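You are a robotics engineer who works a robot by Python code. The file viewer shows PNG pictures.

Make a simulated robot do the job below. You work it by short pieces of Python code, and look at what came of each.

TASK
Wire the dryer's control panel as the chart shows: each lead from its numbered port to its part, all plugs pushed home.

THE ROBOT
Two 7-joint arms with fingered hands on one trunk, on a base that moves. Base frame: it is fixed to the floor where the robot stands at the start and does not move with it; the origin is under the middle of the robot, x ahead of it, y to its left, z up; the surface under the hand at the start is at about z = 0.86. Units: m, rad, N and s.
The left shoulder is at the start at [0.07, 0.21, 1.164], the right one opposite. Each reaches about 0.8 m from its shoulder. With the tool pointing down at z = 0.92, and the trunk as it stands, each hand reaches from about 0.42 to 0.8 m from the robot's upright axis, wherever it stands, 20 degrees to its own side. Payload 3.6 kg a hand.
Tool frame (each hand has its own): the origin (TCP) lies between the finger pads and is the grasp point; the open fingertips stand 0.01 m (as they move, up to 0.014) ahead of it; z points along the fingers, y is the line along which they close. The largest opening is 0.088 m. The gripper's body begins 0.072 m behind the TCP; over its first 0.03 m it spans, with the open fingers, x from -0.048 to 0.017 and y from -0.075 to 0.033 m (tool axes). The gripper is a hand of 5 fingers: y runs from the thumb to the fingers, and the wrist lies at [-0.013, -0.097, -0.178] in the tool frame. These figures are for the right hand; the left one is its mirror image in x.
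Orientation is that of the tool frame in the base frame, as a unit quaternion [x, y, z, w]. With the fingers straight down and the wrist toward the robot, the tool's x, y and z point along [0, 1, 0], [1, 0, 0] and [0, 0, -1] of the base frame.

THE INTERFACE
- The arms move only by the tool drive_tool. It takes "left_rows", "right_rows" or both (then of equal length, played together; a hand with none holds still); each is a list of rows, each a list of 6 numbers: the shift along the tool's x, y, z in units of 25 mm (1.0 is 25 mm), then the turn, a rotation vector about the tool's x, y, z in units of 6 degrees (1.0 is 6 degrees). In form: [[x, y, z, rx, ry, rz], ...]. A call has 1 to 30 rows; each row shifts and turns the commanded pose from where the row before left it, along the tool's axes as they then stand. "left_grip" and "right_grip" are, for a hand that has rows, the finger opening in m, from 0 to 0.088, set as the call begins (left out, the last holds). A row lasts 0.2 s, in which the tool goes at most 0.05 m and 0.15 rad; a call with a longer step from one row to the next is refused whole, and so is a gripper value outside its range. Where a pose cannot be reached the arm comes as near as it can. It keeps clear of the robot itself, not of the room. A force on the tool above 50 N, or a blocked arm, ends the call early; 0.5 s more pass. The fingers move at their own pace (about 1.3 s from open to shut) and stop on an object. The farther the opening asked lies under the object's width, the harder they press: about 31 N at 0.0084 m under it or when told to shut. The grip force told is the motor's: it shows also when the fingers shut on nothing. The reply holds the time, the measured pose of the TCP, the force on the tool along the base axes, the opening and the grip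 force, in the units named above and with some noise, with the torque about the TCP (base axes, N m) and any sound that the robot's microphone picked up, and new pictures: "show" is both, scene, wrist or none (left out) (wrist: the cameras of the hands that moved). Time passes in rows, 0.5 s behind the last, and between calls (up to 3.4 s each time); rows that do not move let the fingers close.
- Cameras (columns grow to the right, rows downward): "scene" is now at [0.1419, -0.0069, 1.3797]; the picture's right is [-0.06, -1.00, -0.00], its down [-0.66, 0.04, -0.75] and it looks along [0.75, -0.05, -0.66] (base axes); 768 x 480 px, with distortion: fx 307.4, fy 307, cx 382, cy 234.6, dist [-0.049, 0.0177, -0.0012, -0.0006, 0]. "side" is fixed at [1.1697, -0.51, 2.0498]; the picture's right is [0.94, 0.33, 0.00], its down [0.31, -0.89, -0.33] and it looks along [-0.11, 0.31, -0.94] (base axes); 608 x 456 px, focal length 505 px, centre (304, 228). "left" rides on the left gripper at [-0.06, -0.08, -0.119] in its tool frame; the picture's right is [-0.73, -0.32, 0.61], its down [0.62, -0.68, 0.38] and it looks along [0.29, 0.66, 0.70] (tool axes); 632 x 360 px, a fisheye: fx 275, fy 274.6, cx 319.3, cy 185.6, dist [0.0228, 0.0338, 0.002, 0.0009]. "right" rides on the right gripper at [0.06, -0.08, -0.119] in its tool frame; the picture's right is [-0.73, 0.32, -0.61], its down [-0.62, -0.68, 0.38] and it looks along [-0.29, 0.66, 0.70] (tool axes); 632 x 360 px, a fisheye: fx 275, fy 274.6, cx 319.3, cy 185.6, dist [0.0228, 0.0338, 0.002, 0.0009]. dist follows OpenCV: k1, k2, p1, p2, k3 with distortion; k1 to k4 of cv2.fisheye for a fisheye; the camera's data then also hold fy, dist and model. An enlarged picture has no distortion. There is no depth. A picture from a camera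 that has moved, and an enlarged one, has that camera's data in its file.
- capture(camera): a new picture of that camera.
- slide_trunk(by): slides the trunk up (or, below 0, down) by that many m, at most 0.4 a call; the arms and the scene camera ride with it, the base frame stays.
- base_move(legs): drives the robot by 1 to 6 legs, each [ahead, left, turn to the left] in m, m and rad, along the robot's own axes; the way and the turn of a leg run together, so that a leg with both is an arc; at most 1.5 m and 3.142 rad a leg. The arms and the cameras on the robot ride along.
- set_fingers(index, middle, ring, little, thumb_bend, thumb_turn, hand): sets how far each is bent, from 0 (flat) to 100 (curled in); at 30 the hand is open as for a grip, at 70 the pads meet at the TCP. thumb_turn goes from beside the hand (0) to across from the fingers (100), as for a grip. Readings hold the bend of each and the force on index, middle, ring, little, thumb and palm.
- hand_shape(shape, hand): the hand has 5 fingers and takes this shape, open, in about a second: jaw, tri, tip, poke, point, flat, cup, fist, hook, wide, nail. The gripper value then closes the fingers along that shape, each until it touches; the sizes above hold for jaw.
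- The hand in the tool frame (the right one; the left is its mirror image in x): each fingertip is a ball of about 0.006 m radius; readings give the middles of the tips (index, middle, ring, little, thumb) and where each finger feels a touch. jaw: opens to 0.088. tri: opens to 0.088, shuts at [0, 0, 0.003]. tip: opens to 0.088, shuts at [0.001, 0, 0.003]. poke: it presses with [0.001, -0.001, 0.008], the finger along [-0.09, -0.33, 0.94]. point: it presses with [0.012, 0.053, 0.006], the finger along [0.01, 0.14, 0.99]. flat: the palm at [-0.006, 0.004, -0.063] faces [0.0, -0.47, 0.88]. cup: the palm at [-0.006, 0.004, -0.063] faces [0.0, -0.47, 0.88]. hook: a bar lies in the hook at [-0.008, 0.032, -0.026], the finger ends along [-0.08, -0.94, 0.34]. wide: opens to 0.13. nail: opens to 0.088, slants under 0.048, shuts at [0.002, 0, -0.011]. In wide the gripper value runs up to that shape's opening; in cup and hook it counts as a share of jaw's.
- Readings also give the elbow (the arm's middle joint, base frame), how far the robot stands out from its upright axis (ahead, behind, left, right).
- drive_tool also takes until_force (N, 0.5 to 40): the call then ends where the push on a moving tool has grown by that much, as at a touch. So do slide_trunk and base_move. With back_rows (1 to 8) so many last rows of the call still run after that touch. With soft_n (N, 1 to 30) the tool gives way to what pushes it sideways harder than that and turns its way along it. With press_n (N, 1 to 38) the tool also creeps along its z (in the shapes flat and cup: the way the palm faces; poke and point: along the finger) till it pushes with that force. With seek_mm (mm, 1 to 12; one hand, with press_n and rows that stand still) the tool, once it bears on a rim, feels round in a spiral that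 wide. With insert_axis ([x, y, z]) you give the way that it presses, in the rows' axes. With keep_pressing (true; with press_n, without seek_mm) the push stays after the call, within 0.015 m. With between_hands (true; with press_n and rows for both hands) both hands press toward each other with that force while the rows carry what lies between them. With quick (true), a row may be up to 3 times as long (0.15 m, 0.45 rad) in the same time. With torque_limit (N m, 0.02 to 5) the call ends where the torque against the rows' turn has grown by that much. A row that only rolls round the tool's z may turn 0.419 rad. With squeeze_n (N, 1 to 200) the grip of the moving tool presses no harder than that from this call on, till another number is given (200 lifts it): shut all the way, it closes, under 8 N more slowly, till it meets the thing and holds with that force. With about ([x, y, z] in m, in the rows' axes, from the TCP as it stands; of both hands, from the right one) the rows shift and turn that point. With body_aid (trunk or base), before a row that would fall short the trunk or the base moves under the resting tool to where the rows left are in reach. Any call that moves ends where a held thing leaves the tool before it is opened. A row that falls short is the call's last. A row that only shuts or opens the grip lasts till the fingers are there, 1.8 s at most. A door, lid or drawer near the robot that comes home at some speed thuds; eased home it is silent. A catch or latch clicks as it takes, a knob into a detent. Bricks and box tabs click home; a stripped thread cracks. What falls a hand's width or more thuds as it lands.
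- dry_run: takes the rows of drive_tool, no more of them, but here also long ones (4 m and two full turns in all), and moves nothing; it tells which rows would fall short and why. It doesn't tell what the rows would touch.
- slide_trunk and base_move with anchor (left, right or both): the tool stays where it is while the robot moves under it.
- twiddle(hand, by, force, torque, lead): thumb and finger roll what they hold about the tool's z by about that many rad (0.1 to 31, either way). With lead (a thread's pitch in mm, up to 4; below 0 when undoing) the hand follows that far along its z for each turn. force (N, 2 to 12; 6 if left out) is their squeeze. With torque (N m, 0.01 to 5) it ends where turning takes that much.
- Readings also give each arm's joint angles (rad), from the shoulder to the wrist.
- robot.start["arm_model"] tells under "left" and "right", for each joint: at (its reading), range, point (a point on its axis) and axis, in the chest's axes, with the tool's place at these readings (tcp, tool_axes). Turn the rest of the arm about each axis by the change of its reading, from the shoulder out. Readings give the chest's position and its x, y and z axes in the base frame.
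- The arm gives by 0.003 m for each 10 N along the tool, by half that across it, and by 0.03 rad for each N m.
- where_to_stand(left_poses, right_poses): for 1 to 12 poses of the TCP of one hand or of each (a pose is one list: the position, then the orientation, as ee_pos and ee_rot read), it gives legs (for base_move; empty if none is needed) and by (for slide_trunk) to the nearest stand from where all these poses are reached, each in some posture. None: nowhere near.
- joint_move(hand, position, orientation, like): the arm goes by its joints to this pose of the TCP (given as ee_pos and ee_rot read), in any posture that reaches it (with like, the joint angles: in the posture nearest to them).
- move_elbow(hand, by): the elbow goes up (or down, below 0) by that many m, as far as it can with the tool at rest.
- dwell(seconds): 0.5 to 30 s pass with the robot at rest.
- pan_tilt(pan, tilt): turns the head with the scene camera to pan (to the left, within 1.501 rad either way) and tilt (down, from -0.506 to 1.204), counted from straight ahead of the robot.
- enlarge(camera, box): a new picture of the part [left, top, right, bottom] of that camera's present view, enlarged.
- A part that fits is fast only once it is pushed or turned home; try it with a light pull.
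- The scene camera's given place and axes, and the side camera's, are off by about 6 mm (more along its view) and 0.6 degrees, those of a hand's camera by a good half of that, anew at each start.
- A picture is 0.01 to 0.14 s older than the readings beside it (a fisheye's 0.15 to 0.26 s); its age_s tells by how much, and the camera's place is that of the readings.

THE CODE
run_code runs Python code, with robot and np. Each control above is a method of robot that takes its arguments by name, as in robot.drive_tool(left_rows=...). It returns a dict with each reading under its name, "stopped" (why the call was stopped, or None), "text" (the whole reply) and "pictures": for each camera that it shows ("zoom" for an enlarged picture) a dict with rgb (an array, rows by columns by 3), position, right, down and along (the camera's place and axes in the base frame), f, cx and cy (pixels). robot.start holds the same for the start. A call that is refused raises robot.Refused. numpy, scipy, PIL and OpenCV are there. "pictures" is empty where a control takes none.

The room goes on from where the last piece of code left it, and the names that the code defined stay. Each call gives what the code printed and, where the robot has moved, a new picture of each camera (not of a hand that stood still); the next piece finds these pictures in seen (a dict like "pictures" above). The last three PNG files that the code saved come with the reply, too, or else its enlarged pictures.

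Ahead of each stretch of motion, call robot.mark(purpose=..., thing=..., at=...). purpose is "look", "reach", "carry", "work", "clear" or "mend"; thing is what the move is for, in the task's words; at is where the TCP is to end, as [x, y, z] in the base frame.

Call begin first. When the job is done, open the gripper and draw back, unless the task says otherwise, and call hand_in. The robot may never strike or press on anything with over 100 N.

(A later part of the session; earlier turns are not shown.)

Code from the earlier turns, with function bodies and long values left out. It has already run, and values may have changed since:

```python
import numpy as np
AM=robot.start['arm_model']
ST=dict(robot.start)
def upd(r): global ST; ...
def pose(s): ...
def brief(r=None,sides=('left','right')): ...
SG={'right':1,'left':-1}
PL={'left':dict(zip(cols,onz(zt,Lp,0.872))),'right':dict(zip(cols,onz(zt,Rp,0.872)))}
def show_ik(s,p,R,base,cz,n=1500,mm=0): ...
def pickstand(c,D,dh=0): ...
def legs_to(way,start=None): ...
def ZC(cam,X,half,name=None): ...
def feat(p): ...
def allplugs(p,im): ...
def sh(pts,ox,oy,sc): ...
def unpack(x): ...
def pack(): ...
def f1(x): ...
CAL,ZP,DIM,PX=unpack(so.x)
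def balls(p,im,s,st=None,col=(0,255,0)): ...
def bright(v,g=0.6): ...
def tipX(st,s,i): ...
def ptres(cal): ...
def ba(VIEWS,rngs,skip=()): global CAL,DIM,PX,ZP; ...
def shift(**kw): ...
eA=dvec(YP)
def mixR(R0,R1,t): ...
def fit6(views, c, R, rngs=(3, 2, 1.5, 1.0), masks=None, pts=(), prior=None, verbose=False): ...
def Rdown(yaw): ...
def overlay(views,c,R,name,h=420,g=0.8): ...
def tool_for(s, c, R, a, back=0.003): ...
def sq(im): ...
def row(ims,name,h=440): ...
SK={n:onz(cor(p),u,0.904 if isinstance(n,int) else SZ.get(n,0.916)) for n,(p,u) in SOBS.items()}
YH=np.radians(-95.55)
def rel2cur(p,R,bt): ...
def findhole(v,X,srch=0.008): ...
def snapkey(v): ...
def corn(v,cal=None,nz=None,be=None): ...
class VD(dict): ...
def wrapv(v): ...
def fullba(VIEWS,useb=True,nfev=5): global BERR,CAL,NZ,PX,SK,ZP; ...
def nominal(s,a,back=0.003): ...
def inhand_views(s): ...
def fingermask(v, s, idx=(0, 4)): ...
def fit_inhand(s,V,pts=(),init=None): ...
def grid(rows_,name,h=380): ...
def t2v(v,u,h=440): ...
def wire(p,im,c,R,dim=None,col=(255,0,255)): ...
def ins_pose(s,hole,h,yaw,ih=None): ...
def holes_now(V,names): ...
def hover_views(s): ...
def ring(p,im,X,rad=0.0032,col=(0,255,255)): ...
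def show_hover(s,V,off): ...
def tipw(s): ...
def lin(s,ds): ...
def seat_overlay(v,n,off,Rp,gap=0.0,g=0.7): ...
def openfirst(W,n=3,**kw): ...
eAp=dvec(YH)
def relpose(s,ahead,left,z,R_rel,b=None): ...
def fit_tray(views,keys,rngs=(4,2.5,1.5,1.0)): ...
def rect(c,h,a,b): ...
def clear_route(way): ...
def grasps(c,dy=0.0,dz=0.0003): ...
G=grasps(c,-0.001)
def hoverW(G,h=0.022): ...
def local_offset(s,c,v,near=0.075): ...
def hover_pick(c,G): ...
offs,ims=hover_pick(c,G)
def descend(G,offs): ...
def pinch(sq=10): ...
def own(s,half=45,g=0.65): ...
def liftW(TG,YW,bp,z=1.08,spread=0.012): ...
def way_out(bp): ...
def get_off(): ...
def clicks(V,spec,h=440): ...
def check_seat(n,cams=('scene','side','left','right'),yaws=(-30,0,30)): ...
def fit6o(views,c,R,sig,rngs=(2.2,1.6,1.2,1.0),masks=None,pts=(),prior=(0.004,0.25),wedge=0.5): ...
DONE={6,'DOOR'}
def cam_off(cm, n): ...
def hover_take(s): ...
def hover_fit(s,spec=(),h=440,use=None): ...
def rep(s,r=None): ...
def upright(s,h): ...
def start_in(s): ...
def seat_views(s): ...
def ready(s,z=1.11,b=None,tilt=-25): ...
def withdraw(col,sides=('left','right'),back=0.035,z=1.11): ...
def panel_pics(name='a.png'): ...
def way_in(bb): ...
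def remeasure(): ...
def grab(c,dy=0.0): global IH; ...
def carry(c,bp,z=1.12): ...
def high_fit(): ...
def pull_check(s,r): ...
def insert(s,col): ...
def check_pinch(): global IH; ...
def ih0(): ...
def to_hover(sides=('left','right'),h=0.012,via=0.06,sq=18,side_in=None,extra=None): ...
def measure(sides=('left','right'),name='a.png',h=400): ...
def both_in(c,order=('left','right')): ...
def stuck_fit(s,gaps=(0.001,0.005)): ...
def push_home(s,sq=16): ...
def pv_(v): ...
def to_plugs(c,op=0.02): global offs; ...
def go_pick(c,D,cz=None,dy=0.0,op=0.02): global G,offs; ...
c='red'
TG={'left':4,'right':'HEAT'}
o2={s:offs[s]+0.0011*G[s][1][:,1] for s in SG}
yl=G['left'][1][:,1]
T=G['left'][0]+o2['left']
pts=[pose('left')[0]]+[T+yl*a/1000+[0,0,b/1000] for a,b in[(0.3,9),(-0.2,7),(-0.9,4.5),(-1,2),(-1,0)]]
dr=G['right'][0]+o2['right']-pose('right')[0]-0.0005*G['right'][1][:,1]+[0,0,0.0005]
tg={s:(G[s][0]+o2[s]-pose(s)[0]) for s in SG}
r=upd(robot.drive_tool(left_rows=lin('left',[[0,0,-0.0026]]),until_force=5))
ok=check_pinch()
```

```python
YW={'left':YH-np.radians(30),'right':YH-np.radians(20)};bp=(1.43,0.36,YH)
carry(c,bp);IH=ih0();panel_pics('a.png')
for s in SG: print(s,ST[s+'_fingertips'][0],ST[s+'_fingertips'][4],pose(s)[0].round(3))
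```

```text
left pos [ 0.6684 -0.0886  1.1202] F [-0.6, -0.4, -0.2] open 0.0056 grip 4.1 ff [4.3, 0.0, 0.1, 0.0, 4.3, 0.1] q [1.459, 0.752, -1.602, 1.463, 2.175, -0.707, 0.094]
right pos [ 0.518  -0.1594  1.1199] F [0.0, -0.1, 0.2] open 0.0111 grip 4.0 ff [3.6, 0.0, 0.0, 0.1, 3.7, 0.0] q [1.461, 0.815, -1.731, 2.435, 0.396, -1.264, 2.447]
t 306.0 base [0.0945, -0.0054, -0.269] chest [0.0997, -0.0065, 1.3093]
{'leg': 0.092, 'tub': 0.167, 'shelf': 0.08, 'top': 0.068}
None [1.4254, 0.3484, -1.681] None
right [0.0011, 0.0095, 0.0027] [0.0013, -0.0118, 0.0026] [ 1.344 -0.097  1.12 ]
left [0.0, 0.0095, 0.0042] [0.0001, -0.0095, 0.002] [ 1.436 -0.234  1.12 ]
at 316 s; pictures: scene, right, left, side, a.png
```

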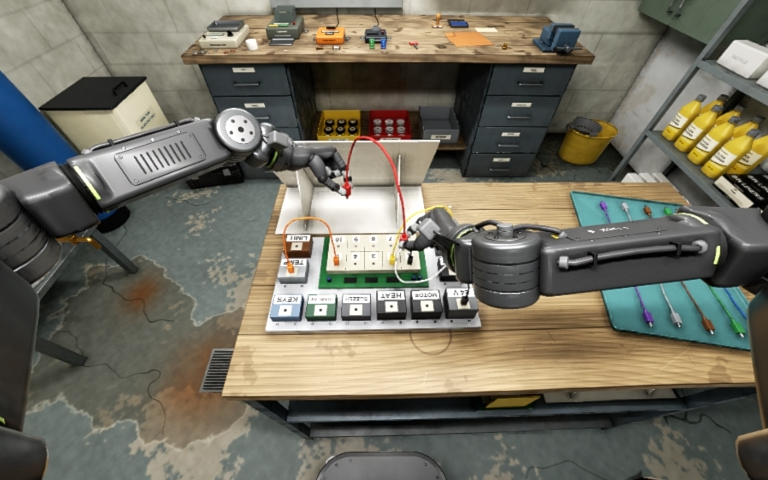

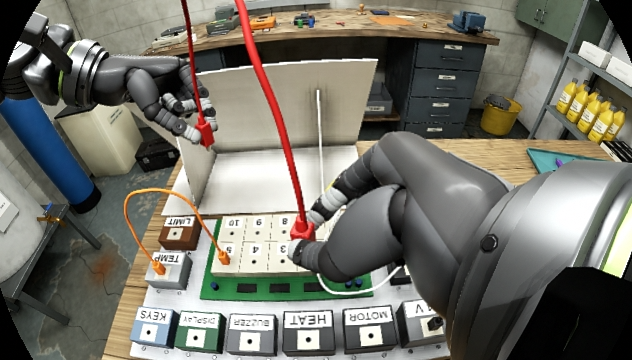

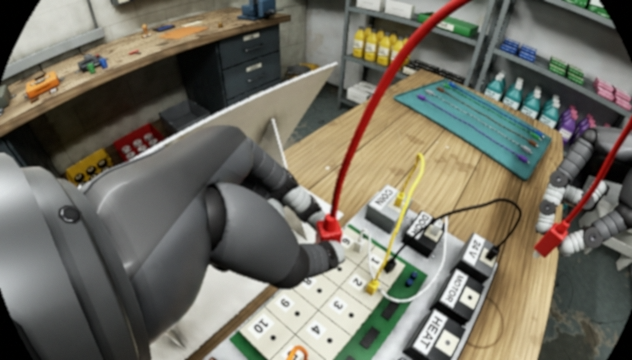

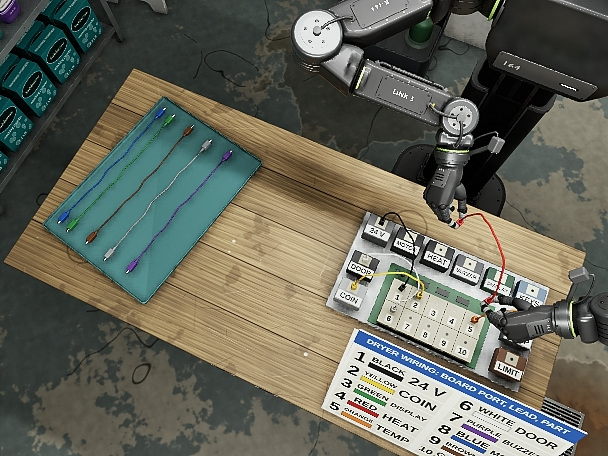

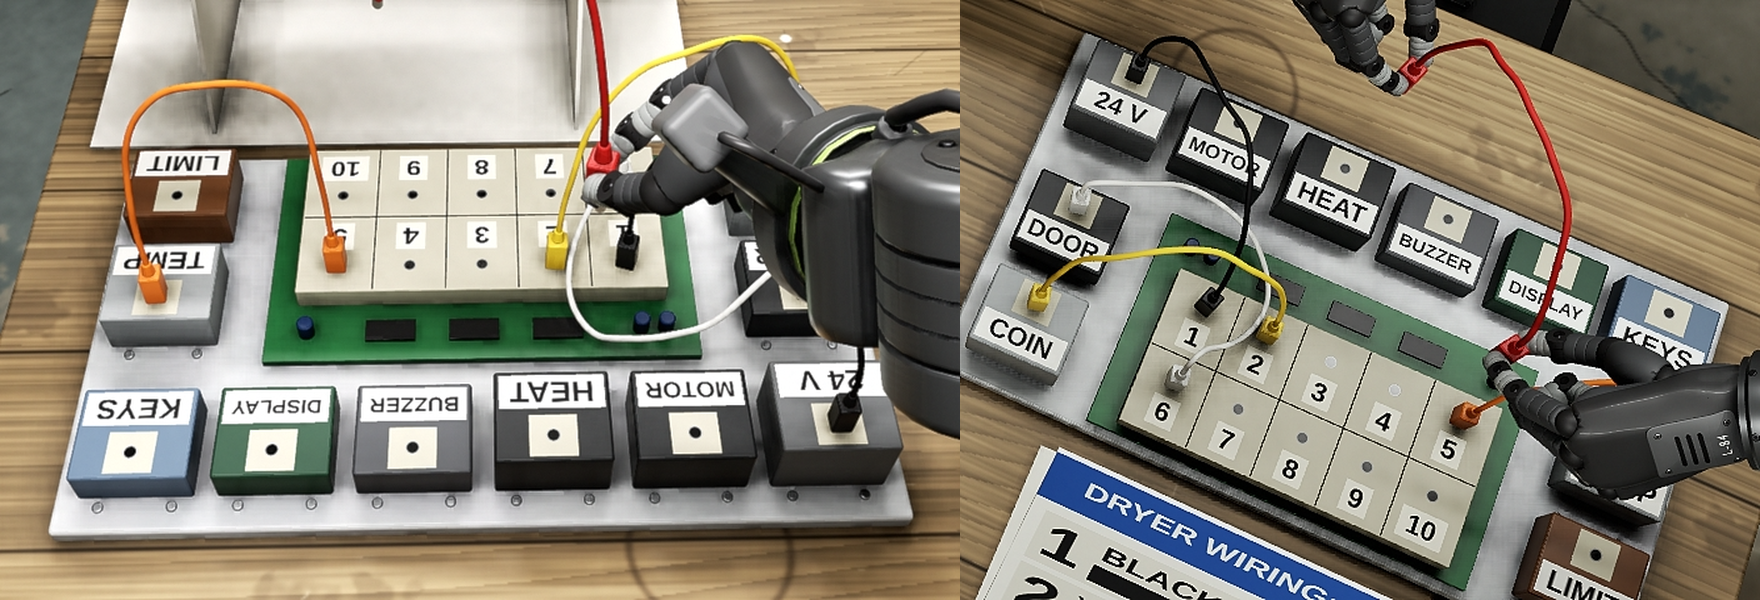

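```python
r=to_hover(side_in={'left':0.022*eAp});measure()
```

```text
left pos [ 1.4357 -0.2165  0.929 ] F [0.0, -0.5, 0.2] open 0.0061 grip 8.2 ff [8.6, 0.0, 0.0, 0.0, 8.6, 0.1] q [1.019, 0.606, -1.485, 1.185, 2.21, -0.586, -0.316]
right pos [ 1.3606 -0.087   0.9467] F [-0.5, -0.5, 0.2] open 0.0083 grip 8.2 ff [7.1, 0.0, 0.0, 0.1, 7.1, 0.0] q [1.068, 0.679, -1.92, 2.115, -0.152, -1.129, 2.625]
t 324.4 base [1.4253, 0.3484, -1.681] chest [1.4282, 0.3393, 1.3096]
left 4 tip-hole [ 0.8 -1.4  8.1] axis [ 0.02  -0.014 -1.   ] ih [1.9 0.4 6.4] cost 1.5 offs [('left', [-1.6, 2.8], 2), ('scene', [-3.0, 2.8], 6), ('right', [-0.9, 1.2], 4)] [[0.1, 0.1], [-0.0, -0.4], [0.0, 0.3]]
right HEAT tip-hole [2.3 0.9 9.6] axis [ 0.009  0.053 -0.999] ih [-1.6 -2.7  7.2] cost 0.9 offs [('right', [-1.0, 1.2], 2), ('scene', [-3.0, 2.8], 3), ('left', [-1.7, 2.7], 4)] [[-0.1, 0.0], [0.2, -0.1], [-0.0, 0.1]]
at 324 s; pictures: scene, right, left, side, a.png
```

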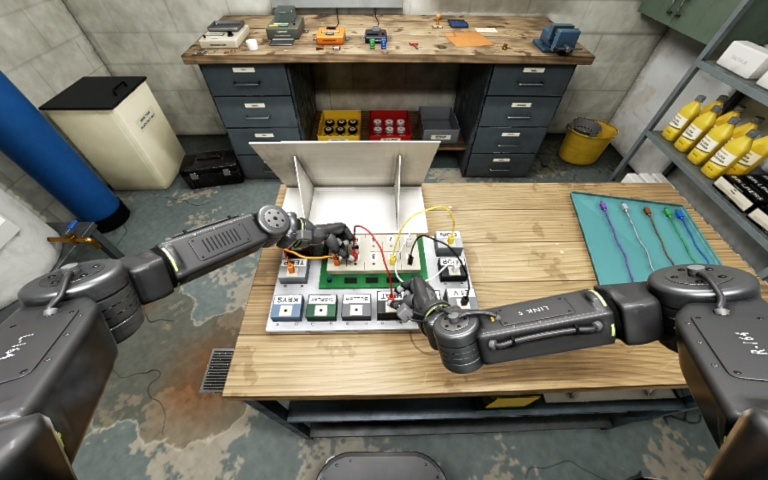

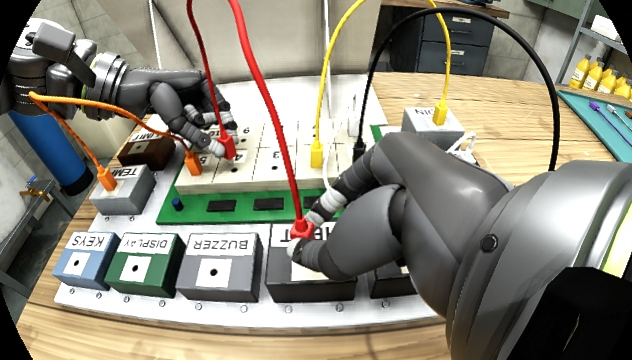

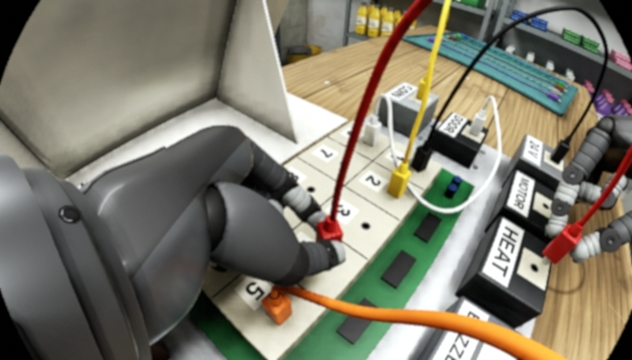

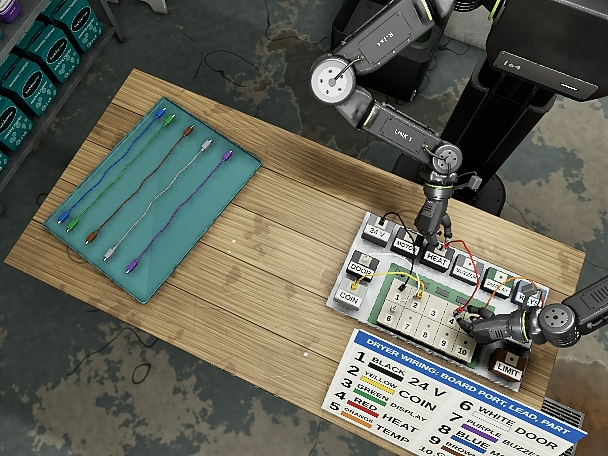

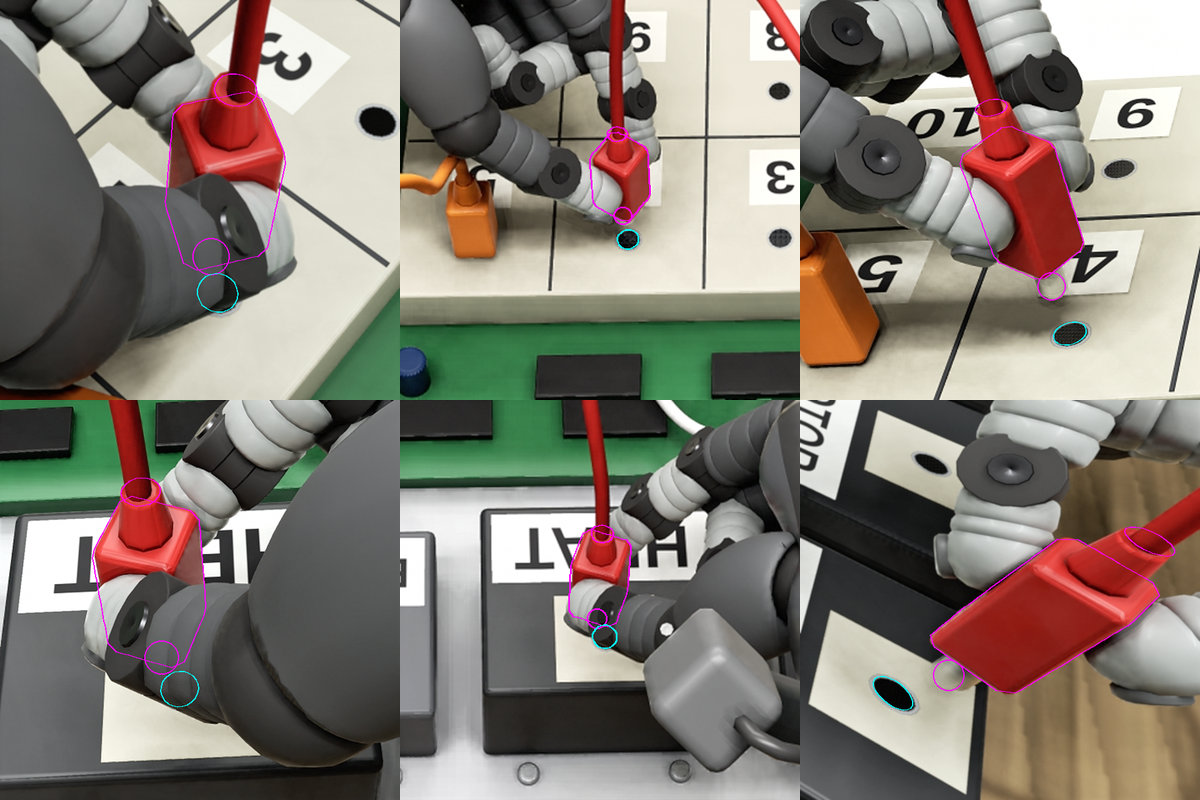

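```python
ok=both_in(c);print(ok,DONE)
```

```text
left tip-hole [ 0.  -1.1 -2.6] F [0.1, 0.9, 0.9] grip 15.1 tips [-0.0023, 0.0094, 0.0044] [-0.0006, -0.0087, 0.0022] stop stopped in row 5 (left HEARD None
  left tip-hole [  1.2  -2.  -12.6] F [-0.51, -0.32, 13.68] grip 16.0 tips [-0.0019, 0.0101, 0.0036] [-0.0011, -0.0078, 0.0015] stop  HEARD snap
  left tip-hole [ 0.1  1.3 -8.1] F [-1.18, -1.91, -4.25] grip 15.9 tips [-0.0019, 0.0101, 0.0036] [0.0022, -0.0077, 0.0019] stop  HEARD None
4 pull -4.2
  right tip-hole [-2.8  0.8 -3.7] F [0.7, 0.1, -0.9] grip 16.5 tips [0.0009, 0.0078, 0.003] [0.0019, -0.0102, 0.0022] stop stopped in row 6 (righ HEARD None
  right tip-hole [  0.8   2.1 -13.8] F [0.06, 0.78, 14.14] grip 15.9 tips [0.0009, 0.009, 0.0028] [0.0022, -0.0104, 0.0012] stop  HEARD snap
  right tip-hole [ 2.3  1.2 -8.9] F [0.57, -0.97, -4.35] grip 16.8 tips [0.0009, 0.009, 0.0028] [0.0004, -0.0099, 0.0014] stop  HEARD None
HEAT pull -4.3
True {1, 2, 'HEAT', 'TEMP', 5, 6, 4, '24V', 'COIN', 'DOOR'}
at 335 s; pictures: scene, right, left, side, b.png
```

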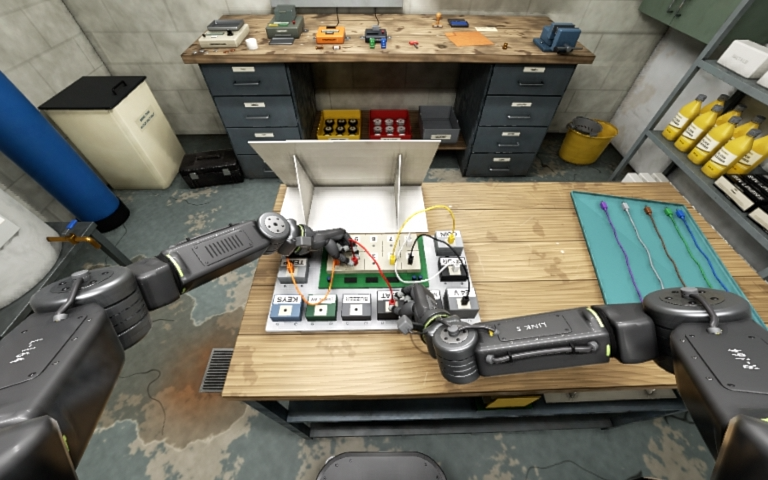

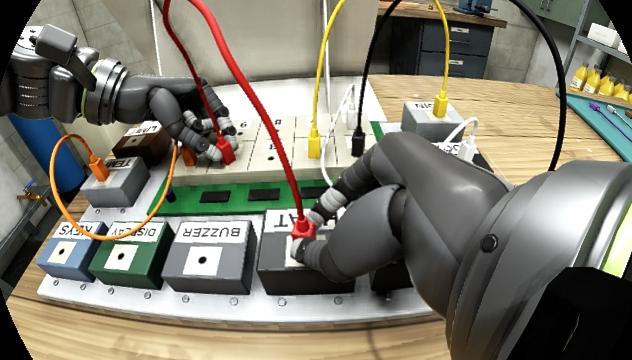

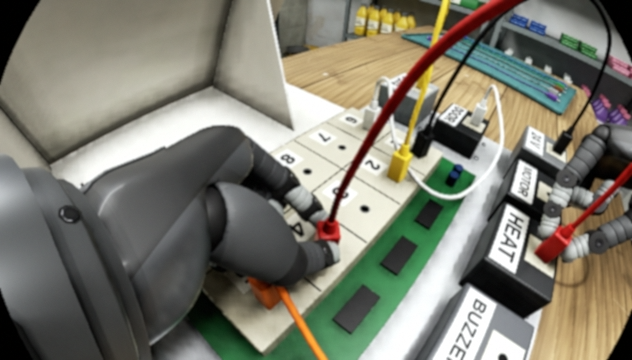

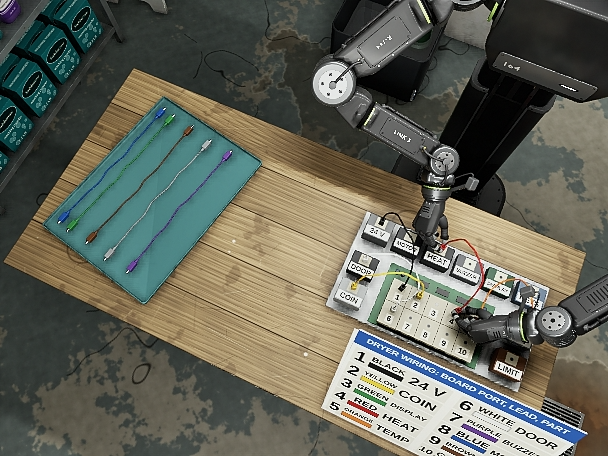

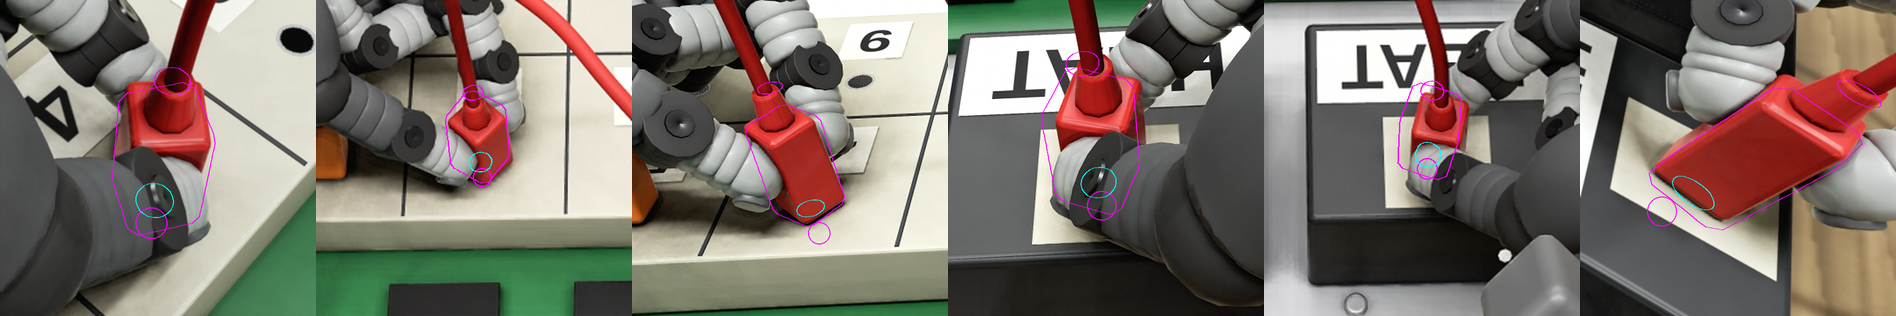

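```python
withdraw(c,z=1.125);panel_pics('a.png');ims=remeasure();grid([ims],'b.png',400)
```

```text
left pos [ 1.5306 -0.2473  1.1261] F [-0.7, -0.6, 0.0] open 0.0231 grip 0.0 ff [0.1, 0.1, 0.0, 0.0, 0.0, 0.1] q [1.862, 0.949, -2.033, 1.847, 1.272, -0.614, 1.243]
right pos [ 1.1906 -0.2077  1.1281] F [-0.3, -0.2, -0.2] open 0.0233 grip 0.1 ff [0.0, 0.1, 0.1, 0.0, 0.0, 0.0] q [1.81, 0.993, -1.957, 1.848, 1.285, -0.656, 1.183]
t 340.5 base [1.4253, 0.3484, -1.681] chest [1.4282, 0.3397, 1.3093]
('right', 'blue') moved [-0.  0.] hd -106.5; ('right', 'green') moved [-0. -0.] hd -106.6; ('right', 'brown') moved [ 2.7 -0.7] hd -106.1; ('right', 'grey') moved [ 1. -1.] hd -105.3; ('right', 'purple') moved [-0. -0.] hd -105.3; ('left', 'blue') moved [ 0. -0.] hd 72.7; ('left', 'green') moved [-0. -0.] hd 72.5; ('left', 'brown') moved [ 0.7 -1.2] hd 73.5; ('left', 'grey') moved [3.5 0.7] hd 70.9; ('left', 'purple') moved [0. 0.] hd 72.9;
at 341 s; pictures: scene, right, left, side, a.png, b.png
```

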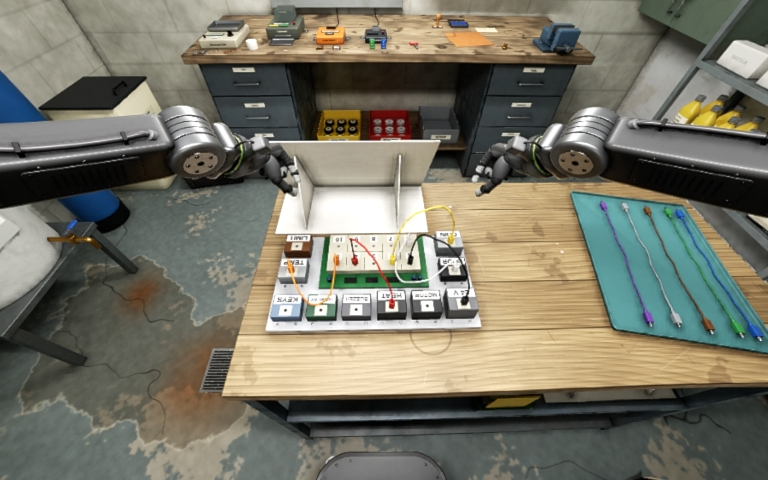

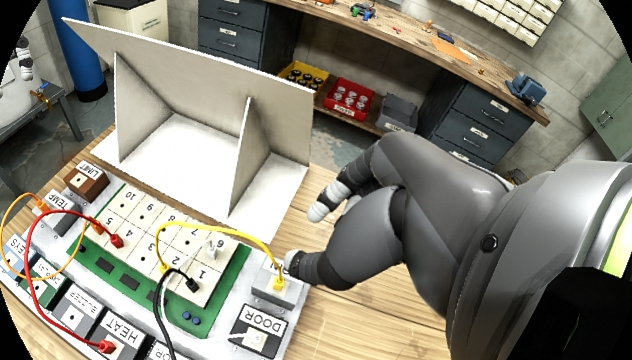

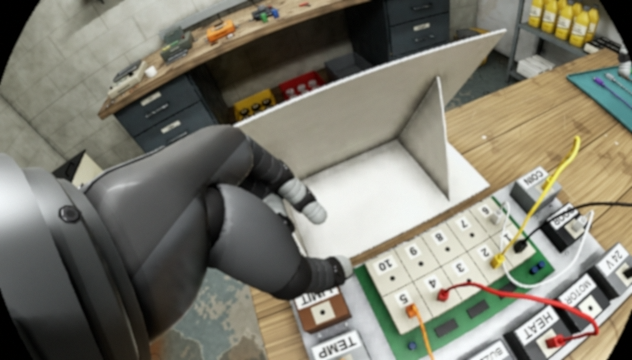

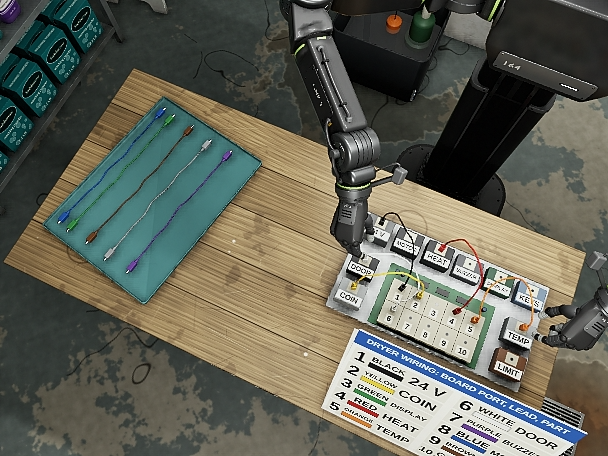

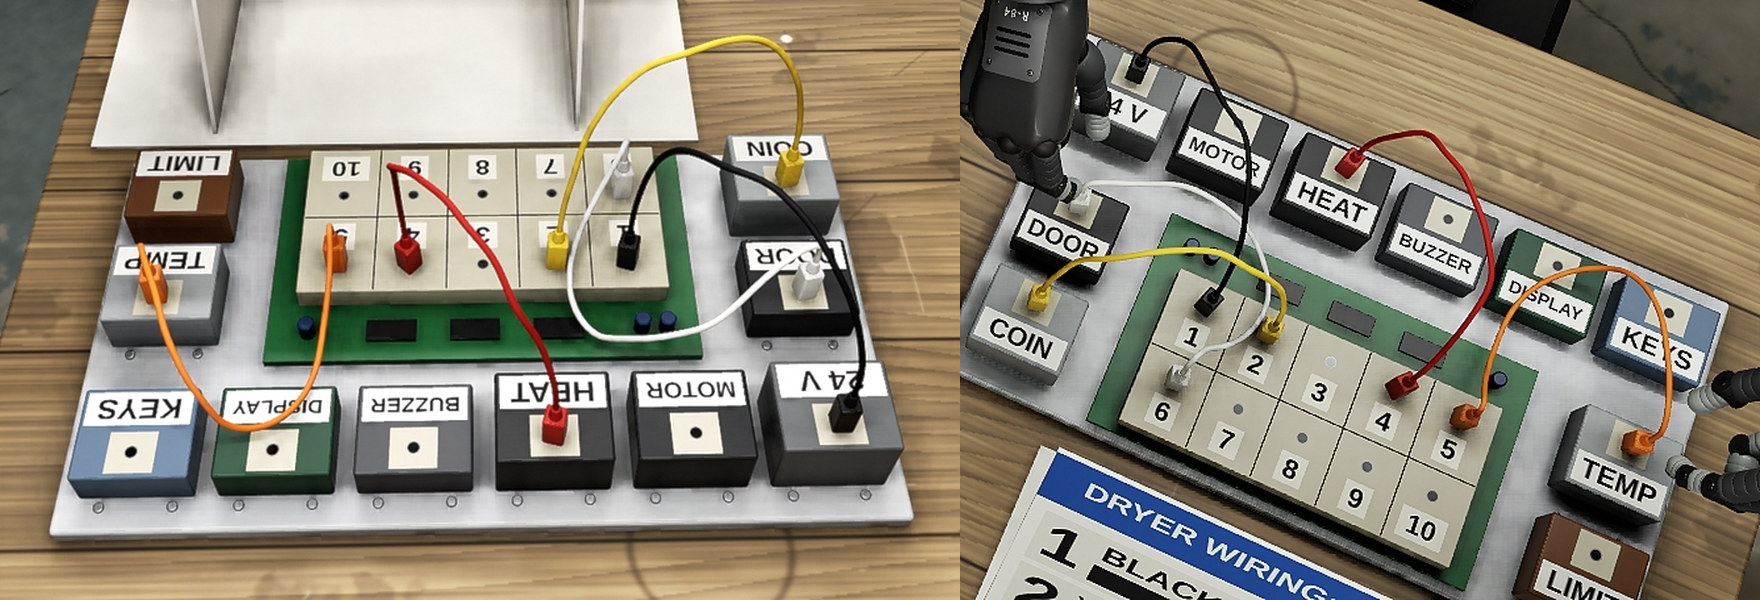

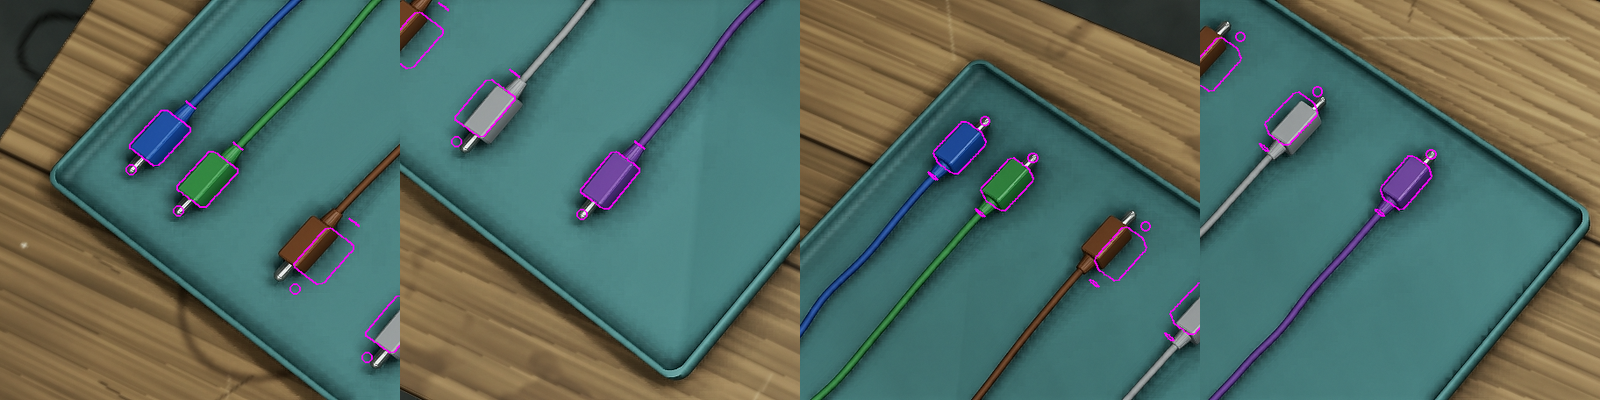

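```python
for s in SG:
    PX[s,'brown'][:2]+=-0.012*eA[:2];PX[s,'grey'][:2]+=0.005*eA[:2]
tr=[ZC('side',np.r_[PX[s,c_][:2],ZP],30) for s in SG for c_ in('brown','grey')]
fit_tray(tr,[(s,c_) for s in SG for c_ in('brown','grey')],(5,3.5,2.5,1.5,1));print()
ims=remeasure();grid([ims],'a.png',450)
print(AM['left']['range'])
G_=grasps('green',0,0.0008)
for D,cz in((0.53,1.37),(0.53,1.40),(0.50,1.40),(0.49,1.42)):
    bb=pickstand('green',D);print(D,cz,np.round(bb,3),clear_route(way_in(bb)))
    for s in SG: show_ik(s,*G_[s],bb,cz,500,0.0)
```

```text
('right', 'brown') moved [ 1.6 -0.5] hd -106.9; ('right', 'grey') moved [-0.1 -0.1] hd -105.2; ('left', 'brown') moved [2.  0.5] hd 73.2; ('left', 'grey') moved [-0.8 -2.5] hd 72.1; 
('right', 'blue') moved [ 0. -0.] hd -106.5; ('right', 'green') moved [ 0. -0.] hd -106.6; ('right', 'brown') moved [-0.1  0.1] hd -106.7; ('right', 'grey') moved [-0.1  0. ] hd -105.2; ('right', 'purple') moved [-0.  0.] hd -105.2; ('left', 'blue') moved [ 0. -0.] hd 72.7; ('left', 'green') moved [0. 0.] hd 72.5; ('left', 'brown') moved [-0.1  0.1] hd 73.4; ('left', 'grey') moved [-0.1  0. ] hd 72.2; ('left', 'purple') moved [ 0. -0.] hd 72.9; 
[[-1.15192, 2.96706], [-0.40143, 2.56563], [-2.56563, 2.56563], [0.03491, 2.51327], [-2.86234, 2.86234], [-1.41372, 1.41372], [-3.00197, 3.00197]]
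0.53 1.37 [ 0.036  0.013 -0.288] {'leg': 0.113, 'tub': 0.169, 'shelf': 0.033, 'top': 0.056}
   elbow [ 0.15 -0.19  1.08] m 0.29 [ 0.25 -0.11 -0.35  1.13 -0.99 -1.11  0.42]
   elbow [ 0.29 -0.31  1.22] m 0.02 [ 1.09  0.18 -2.16  1.13  0.44 -1.39  1.37]
   elbow [ 0.31 -0.29  1.24] m 0.12 [ 1.22  0.07 -2.45  1.13  0.68 -1.3   1.53]
   elbow [ 0.15 -0.2   1.08] m 0.29 [ 0.26 -0.1  -0.37  1.13  2.16  1.12 -2.71]
   elbow [ 0.29 -0.31  1.22] m 0.04 [ 1.12  0.16 -2.22  1.13 -2.65  1.38 -1.73]
   elbow [ 0.31 -0.29  1.24] m 0.12 [ 1.22  0.07 -2.45  1.13 -2.47  1.3  -1.62]
   elbow [0.25 0.13 1.08] m 0.30 [ 0.25 -0.1  -0.38  1.14 -0.98 -1.11  0.42]
   elbow [0.43 0.14 1.22] m 0.04 [ 1.13  0.16 -2.23  1.14  0.49 -1.37  1.41]
   elbow [0.43 0.12 1.24] m 0.12 [ 1.22  0.07 -2.45  1.14  0.66 -1.3   1.52]
   elbow [0.25 0.13 1.08] m 0.27 [ 0.26 -0.07 -0.42  1.14  2.2   1.14 -2.7 ]
   elbow [0.43 0.15 1.22] m 0.04 [ 1.13  0.16 -2.23  1.14 -2.66  1.37 -1.74]
   elbow [0.43 0.13 1.24] m 0.09 [ 1.19  0.1  -2.38  1.14 -2.54  1.32 -1.66]
0.53 1.4 [ 0.036  0.013 -0.288] {'leg': 0.113, 'tub': 0.169, 'shelf': 0.033, 'top': 0.056}
   elbow [ 0.16 -0.2   1.12] m 0.32 [ 0.31 -0.09 -0.43  0.96 -0.98 -1.09  0.57]
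   elbow [ 0.18 -0.24  1.13] m 0.19 [ 0.41  0.06 -0.78  0.96 -0.69 -1.22  0.71]
   elbow [ 0.28 -0.29  1.22] m 0.10 [ 1.01  0.12 -2.17  0.96  0.42 -1.31  1.37]
   elbow [ 0.3  -0.28  1.24] m 0.16 [ 1.1   0.04 -2.4   0.96  0.62 -1.25  1.48]
   elbow [ 0.16 -0.21  1.12] m 0.32 [ 0.31 -0.08 -0.45  0.96  2.18  1.09 -2.56]
   elbow [ 0.18 -0.24  1.13] m 0.19 [ 0.4   0.05 -0.77  0.96  2.44  1.22 -2.44]
   elbow [ 0.28 -0.29  1.22] m 0.10 [ 1.01  0.12 -2.16  0.96 -2.73  1.31 -1.77]
   elbow [ 0.29 -0.28  1.24] m 0.14 [ 1.08  0.07 -2.34  0.96 -2.58  1.27 -1.69]
   elbow [0.26 0.13 1.12] m 0.32 [ 0.3  -0.09 -0.43  0.97 -0.98 -1.07  0.56]
   elbow [0.29 0.16 1.13] m 0.20 [ 0.41  0.07 -0.79  0.97 -0.69 -1.22  0.7 ]
   elbow [0.41 0.14 1.22] m 0.10 [ 1.01  0.12 -2.16  0.97  0.4  -1.31  1.36]
   elbow [0.41 0.12 1.24] m 0.16 [ 1.1   0.05 -2.4   0.97  0.6  -1.25  1.48]
   elbow [0.26 0.13 1.12] m 0.33 [ 0.3  -0.07 -0.45  0.98  2.18  1.08 -2.58]
   elbow [0.3  0.16 1.13] m 0.18 [ 0.43  0.08 -0.85  0.98  2.5   1.24 -2.42]
   elbow [0.41 0.14 1.22] m 0.10 [ 1.01  0.13 -2.16  0.98 -2.74  1.31 -1.78]
   elbow [0.41 0.12 1.24] m 0.16 [ 1.1   0.05 -2.4   0.98 -2.54  1.25 -1.66]
0.5 1.4 [ 0.064  0.005 -0.288] {'leg': 0.113, 'tub': 0.169, 'shelf': 0.056, 'top': 0.056}
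   elbow [ 0.16 -0.2   1.11] m 0.31 [ 0.19 -0.09 -0.4   1.12 -1.02 -1.1   0.52]
   elbow [ 0.19 -0.28  1.13] m 0.06 [ 0.4   0.18 -0.98  1.12 -0.55 -1.35  0.79]
   elbow [ 0.3  -0.32  1.22] m 0.00 [ 1.    0.18 -2.14  1.12  0.37 -1.41  1.42]
   elbow [ 0.33 -0.29  1.25] m 0.09 [ 1.13  0.06 -2.45  1.12  0.62 -1.33  1.59]
   elbow [ 0.16 -0.2   1.11] m 0.31 [ 0.19 -0.09 -0.4   1.12  2.12  1.1  -2.62]
   elbow [ 0.19 -0.29  1.13] m 0.05 [ 0.42  0.19 -1.02  1.12  2.62  1.37 -2.33]
   elbow [ 0.33 -0.29  1.25] m 0.09 [ 1.14  0.06 -2.47  1.12 -2.51  1.32 -1.55]
   elbow [0.25 0.13 1.11] m 0.31 [ 0.18 -0.09 -0.38  1.13 -1.04 -1.08  0.5 ]
   elbow [0.33 0.18 1.13] m 0.05 [ 0.42  0.19 -1.03  1.13 -0.52 -1.36  0.8 ]
   elbow [0.44 0.15 1.22] m 0.01 [ 1.01  0.18 -2.17  1.13  0.37 -1.41  1.43]
   elbow [0.45 0.11 1.25] m 0.09 [ 1.14  0.06 -2.47  1.13  0.62 -1.32  1.59]
   elbow [0.26 0.13 1.11] m 0.31 [ 0.19 -0.07 -0.43  1.13  2.14  1.11 -2.62]
   elbow [0.33 0.18 1.13] m 0.06 [ 0.41  0.19 -1.01  1.13  2.61  1.35 -2.35]
   elbow [0.44 0.15 1.22] m 0.01 [ 1.01  0.17 -2.17  1.13 -2.77  1.41 -1.71]
   elbow [0.45 0.11 1.25] m 0.09 [ 1.14  0.06 -2.46  1.13 -2.54  1.33 -1.56]
0.49 1.42 [ 0.074  0.002 -0.288] {'leg': 0.109, 'tub': 0.169, 'shelf': 0.063, 'top': 0.056}
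   elbow [ 0.17 -0.21  1.13] m 0.32 [ 0.18 -0.08 -0.42  1.05 -1.05 -1.08  0.6 ]
   elbow [ 0.29 -0.31  1.22] m 0.00 [ 0.88  0.19 -2.    1.05  0.22 -1.41  1.36]
   elbow [ 0.33 -0.29  1.25] m 0.10 [ 1.06  0.05 -2.44  1.05  0.58 -1.32  1.59]
   elbow [ 0.17 -0.21  1.13] m 0.32 [ 0.18 -0.08 -0.42  1.05  2.1   1.08 -2.54]
   elbow [ 0.33 -0.29  1.25] m 0.10 [ 1.07  0.04 -2.47  1.05 -2.54  1.31 -1.54]
   elbow [0.26 0.13 1.12] m 0.31 [ 0.17 -0.09 -0.4   1.06 -1.06 -1.06  0.58]
   elbow [0.27 0.13 1.13] m 0.31 [ 0.19 -0.05 -0.49  1.06 -1.   -1.1   0.61]
   elbow [0.43 0.15 1.22] m 0.02 [ 0.91  0.18 -2.08  1.06  0.27 -1.4   1.39]
   elbow [0.45 0.11 1.25] m 0.10 [ 1.07  0.04 -2.46  1.06  0.58 -1.31  1.6 ]
   elbow [0.27 0.13 1.12] m 0.33 [ 0.18 -0.07 -0.44  1.06  2.11  1.08 -2.54]
   elbow [0.25 0.11 1.13] m 0.25 [ 0.15 -0.15 -0.29  1.06  1.99  1.   -2.59]
   elbow [0.43 0.15 1.22] m 0.00 [ 0.92  0.17 -2.09  1.06 -2.86  1.4  -1.74]
   elbow [0.45 0.11 1.25] m 0.10 [ 1.07  0.04 -2.47  1.06 -2.55  1.31 -1.54]
at 341 s; pictures: a.png
```

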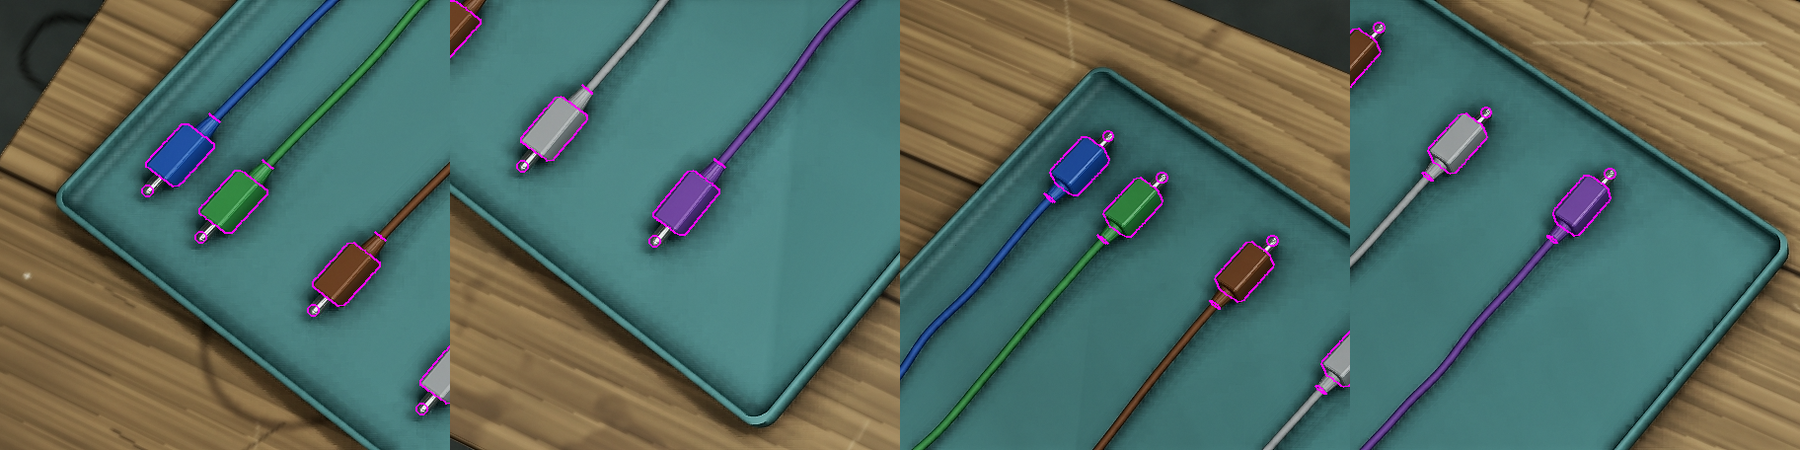

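```python
def go_pick(c,D,cz=None,dy=0.0,op=0.02):
    global G,offs
    bb=pickstand(c,D);way=way_in(bb);cl=clear_route(way);print(np.round(bb,3),cl);assert min(cl['leg'],cl['shelf'],cl['tub'])>0.03
    G=grasps(c,dy,0.0008)
    robot.mark(purpose='reach',thing=c+' lead',at=G['right'][0].tolist())
    if cl['shelf']<0.05:
        r=upd(robot.base_move(legs=legs_to(way[:2])));print(r['stopped'],ST['robot x, y, heading']);assert not r['stopped']
        way=way[2:];cl=clear_route(way);print(cl);assert min(cl['leg'],cl['shelf'],cl['tub'])>0.025
    r=upd(robot.base_move(legs=legs_to(way)));print(r['stopped'],ST['robot x, y, heading'],r.get('heard'));assert not r['stopped']
    if cz and abs(cz-ST['chest position'][2])>0.015: r=upd(robot.slide_trunk(by=cz-ST['chest position'][2]))
    return to_plugs(c,op)
c='green';ims=go_pick(c,0.525,1.385,0.001,op=0.019);grid([ims],'a.png',500)
```

```text
[ 0.04   0.012 -0.288] {'leg': 0.113, 'tub': 0.169, 'shelf': 0.037, 'top': 0.056}
None [0.1211, 0.3666, -0.681]
{'leg': 0.136, 'tub': 0.65, 'shelf': 0.037, 'top': 0.113}
None [0.0372, 0.0085, -0.283] None
left pos [0.5949 0.033  0.8952] F [0.6, 0.5, 0.1] open 0.0203 grip 0.2 ff [0.1, 0.1, 0.0, 0.0, 0.1, 0.0] q [1.201, 0.147, -2.327, 1.234, 0.557, -1.396, 1.489]
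right pos [ 0.494  -0.3069  0.8953] F [0.1, 0.0, 0.5] open 0.0184 grip 0.1 ff [0.0, 0.0, 0.0, 0.0, 0.1, 0.0] q [1.201, 0.147, -2.327, 1.232, 0.569, -1.401, 1.497]
t 355.5 base [0.0371, 0.0085, -0.283] chest [0.046, 0.0116, 1.3857]
left offset [ 0.6  0.6 -0.2] to go [  1.1   1.3 -22.8]
right offset [-0.9  0.1 -0.4] to go [ -1.1  -1.5 -23.1]
{'right': ([-0.0003, 0.0143, 0.0026], [-0.0002, -0.016, 0.0021]), 'left': ([0.0005, 0.0154, 0.0025], [0.0003, -0.0163, 0.0013])}
at 355 s; pictures: scene, right, left, side, a.png
```

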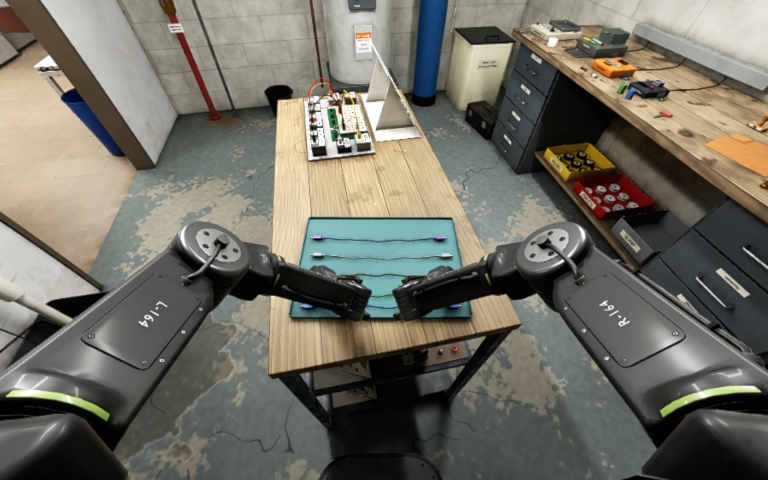

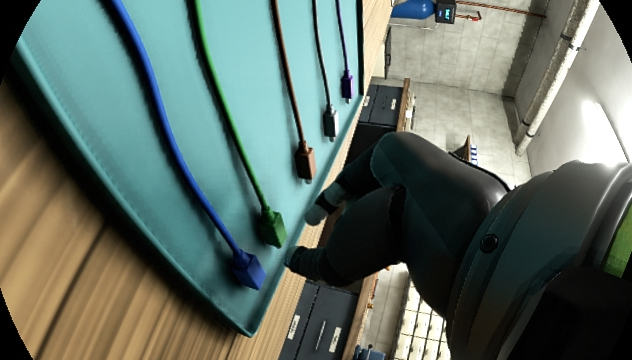

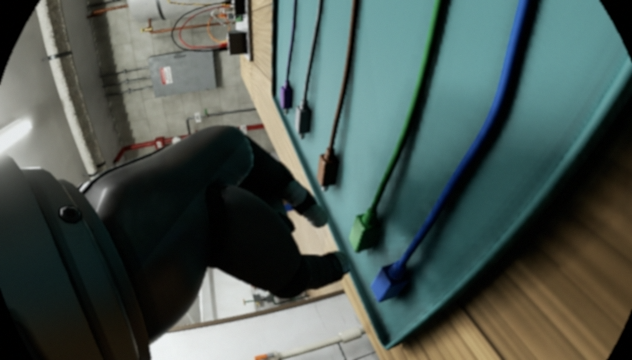

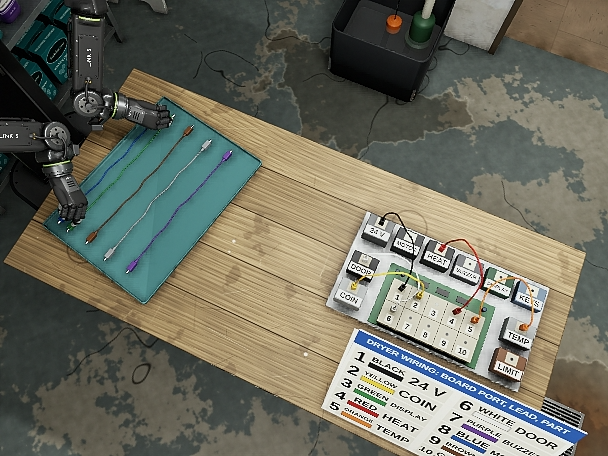

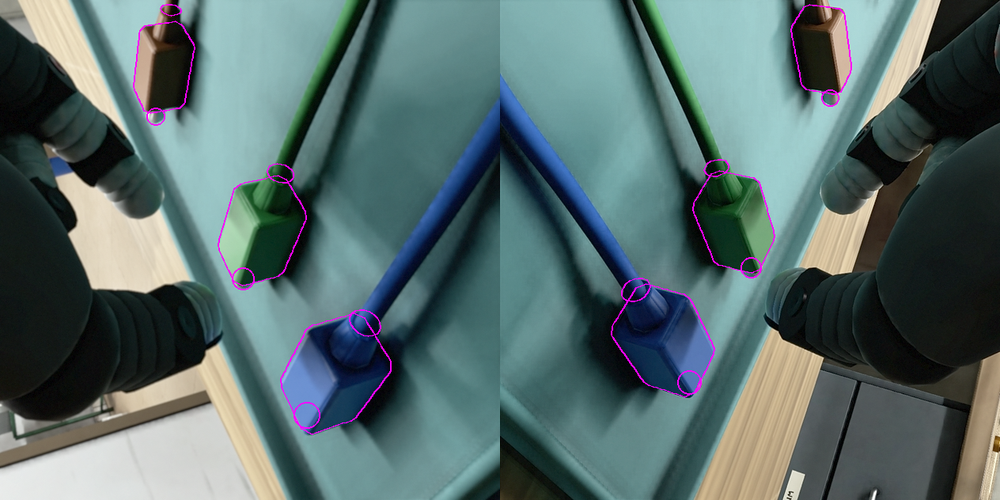

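```python
TG={'left':'DISPLAY','right':3};YW={'left':YH+np.radians(10),'right':YH+np.radians(30)};bp=(1.45,0.36,YH)
IH=ih0()
for b_ in[(1.45,0.36,YH),(1.45,0.385,YH)]:
  for s in SG:
    p,R=ins_pose(s,SK[TG[s]],-0.012,YW[s]);print(b_[:2],s);show_ik(s,p,R,b_,1.385,400,0.15)
ok=grab(c);print(ok)
grid([[bright(ZC(s,PL[s][c]+[0,0,0.005],70),0.7) for s in('left','right')]],'a.png',400)
```

```text
(1.45, 0.36) right
(1.45, 0.36) left
   elbow [1.81 0.23 1.12] m 0.83 [ 0.02  0.59 -0.63  1.69  0.41 -0.42  1.09]
   elbow [1.83 0.19 1.15] m 0.83 [ 0.19  0.73 -0.92  1.69  0.1  -0.37  1.61]
   elbow [1.85 0.15 1.18] m 0.83 [ 0.4   0.81 -1.23  1.69 -0.21 -0.38  2.1 ]
   elbow [1.84 0.09 1.23] m 0.23 [ 0.83  0.83 -1.82  1.69 -0.56 -0.5   2.77]
   elbow [1.75 0.27 1.09] m 0.35 [-0.12  0.35 -0.3   1.69 -2.51  0.57 -2.58]
   elbow [1.85 0.09 1.22] m 0.27 [ 0.81  0.83 -1.79  1.69  2.59  0.49 -0.4 ]
   elbow [1.83 0.05 1.25] m 0.37 [ 1.06  0.76 -2.14  1.69  2.49  0.61 -0.08]
   elbow [1.8  0.03 1.28] m 0.19 [ 1.21  0.67 -2.38  1.69  2.46  0.7   0.11]
(1.45, 0.385) right
(1.45, 0.385) left
   elbow [1.79 0.24 1.12] m 0.91 [ 0.07  0.55 -0.6   1.61  0.53 -0.44  0.95]
   elbow [1.83 0.19 1.15] m 0.91 [ 0.29  0.72 -0.98  1.61  0.17 -0.34  1.59]
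   elbow [1.84 0.16 1.18] m 0.91 [ 0.47  0.78 -1.25  1.61 -0.12 -0.34  2.05]
   elbow [1.84 0.11 1.23] m 0.22 [ 0.86  0.8  -1.81  1.61 -0.54 -0.44  2.78]
   elbow [1.76 0.26 1.1 ] m 0.36 [-0.01  0.41 -0.4   1.61 -2.5   0.53 -2.49]
   elbow [1.8  0.23 1.13] m 0.18 [ 0.12  0.6  -0.69  1.61 -2.68  0.41 -2.06]
   elbow [1.84 0.12 1.22] m 0.20 [ 0.79  0.81 -1.71  1.61  2.66  0.42 -0.47]
   elbow [1.82 0.07 1.26] m 0.38 [ 1.1   0.72 -2.17  1.61  2.48  0.56 -0.01]
   elbow [1.8  0.05 1.28] m 0.18 [ 1.23  0.63 -2.38  1.61  2.45  0.64  0.17]
right left to go [-0.2  2.1 -1.9] F [-0.5, 0.2, 0.9] ff [0.2, 0.0, 0.0, 0.1, 0.5, 0.0]
left left to go [-0.2  1.3 -1.2] F [0.5, -1.1, 2.1] ff [0.1, 0.0, 0.0, 0.1, 2.4, 0.0]
stop stopped in row 4 (right hand): the force on the tool changed by as much as was asked; the commanded pose now lies on the row's line, as far along as the tool got
right open 0.0096 grip 7.2 tips [0.0011, 0.0091, 0.0029] [0.0, -0.0108, 0.0025] F [0.02, -0.34, 1.43]
left open 0.0093 grip 9.7 tips [-0.0012, 0.0112, 0.0027] [0.0004, -0.0086, 0.0017] F [1.18, -0.31, 3.52]
True
at 359 s; pictures: scene, right, left, side, a.png
```

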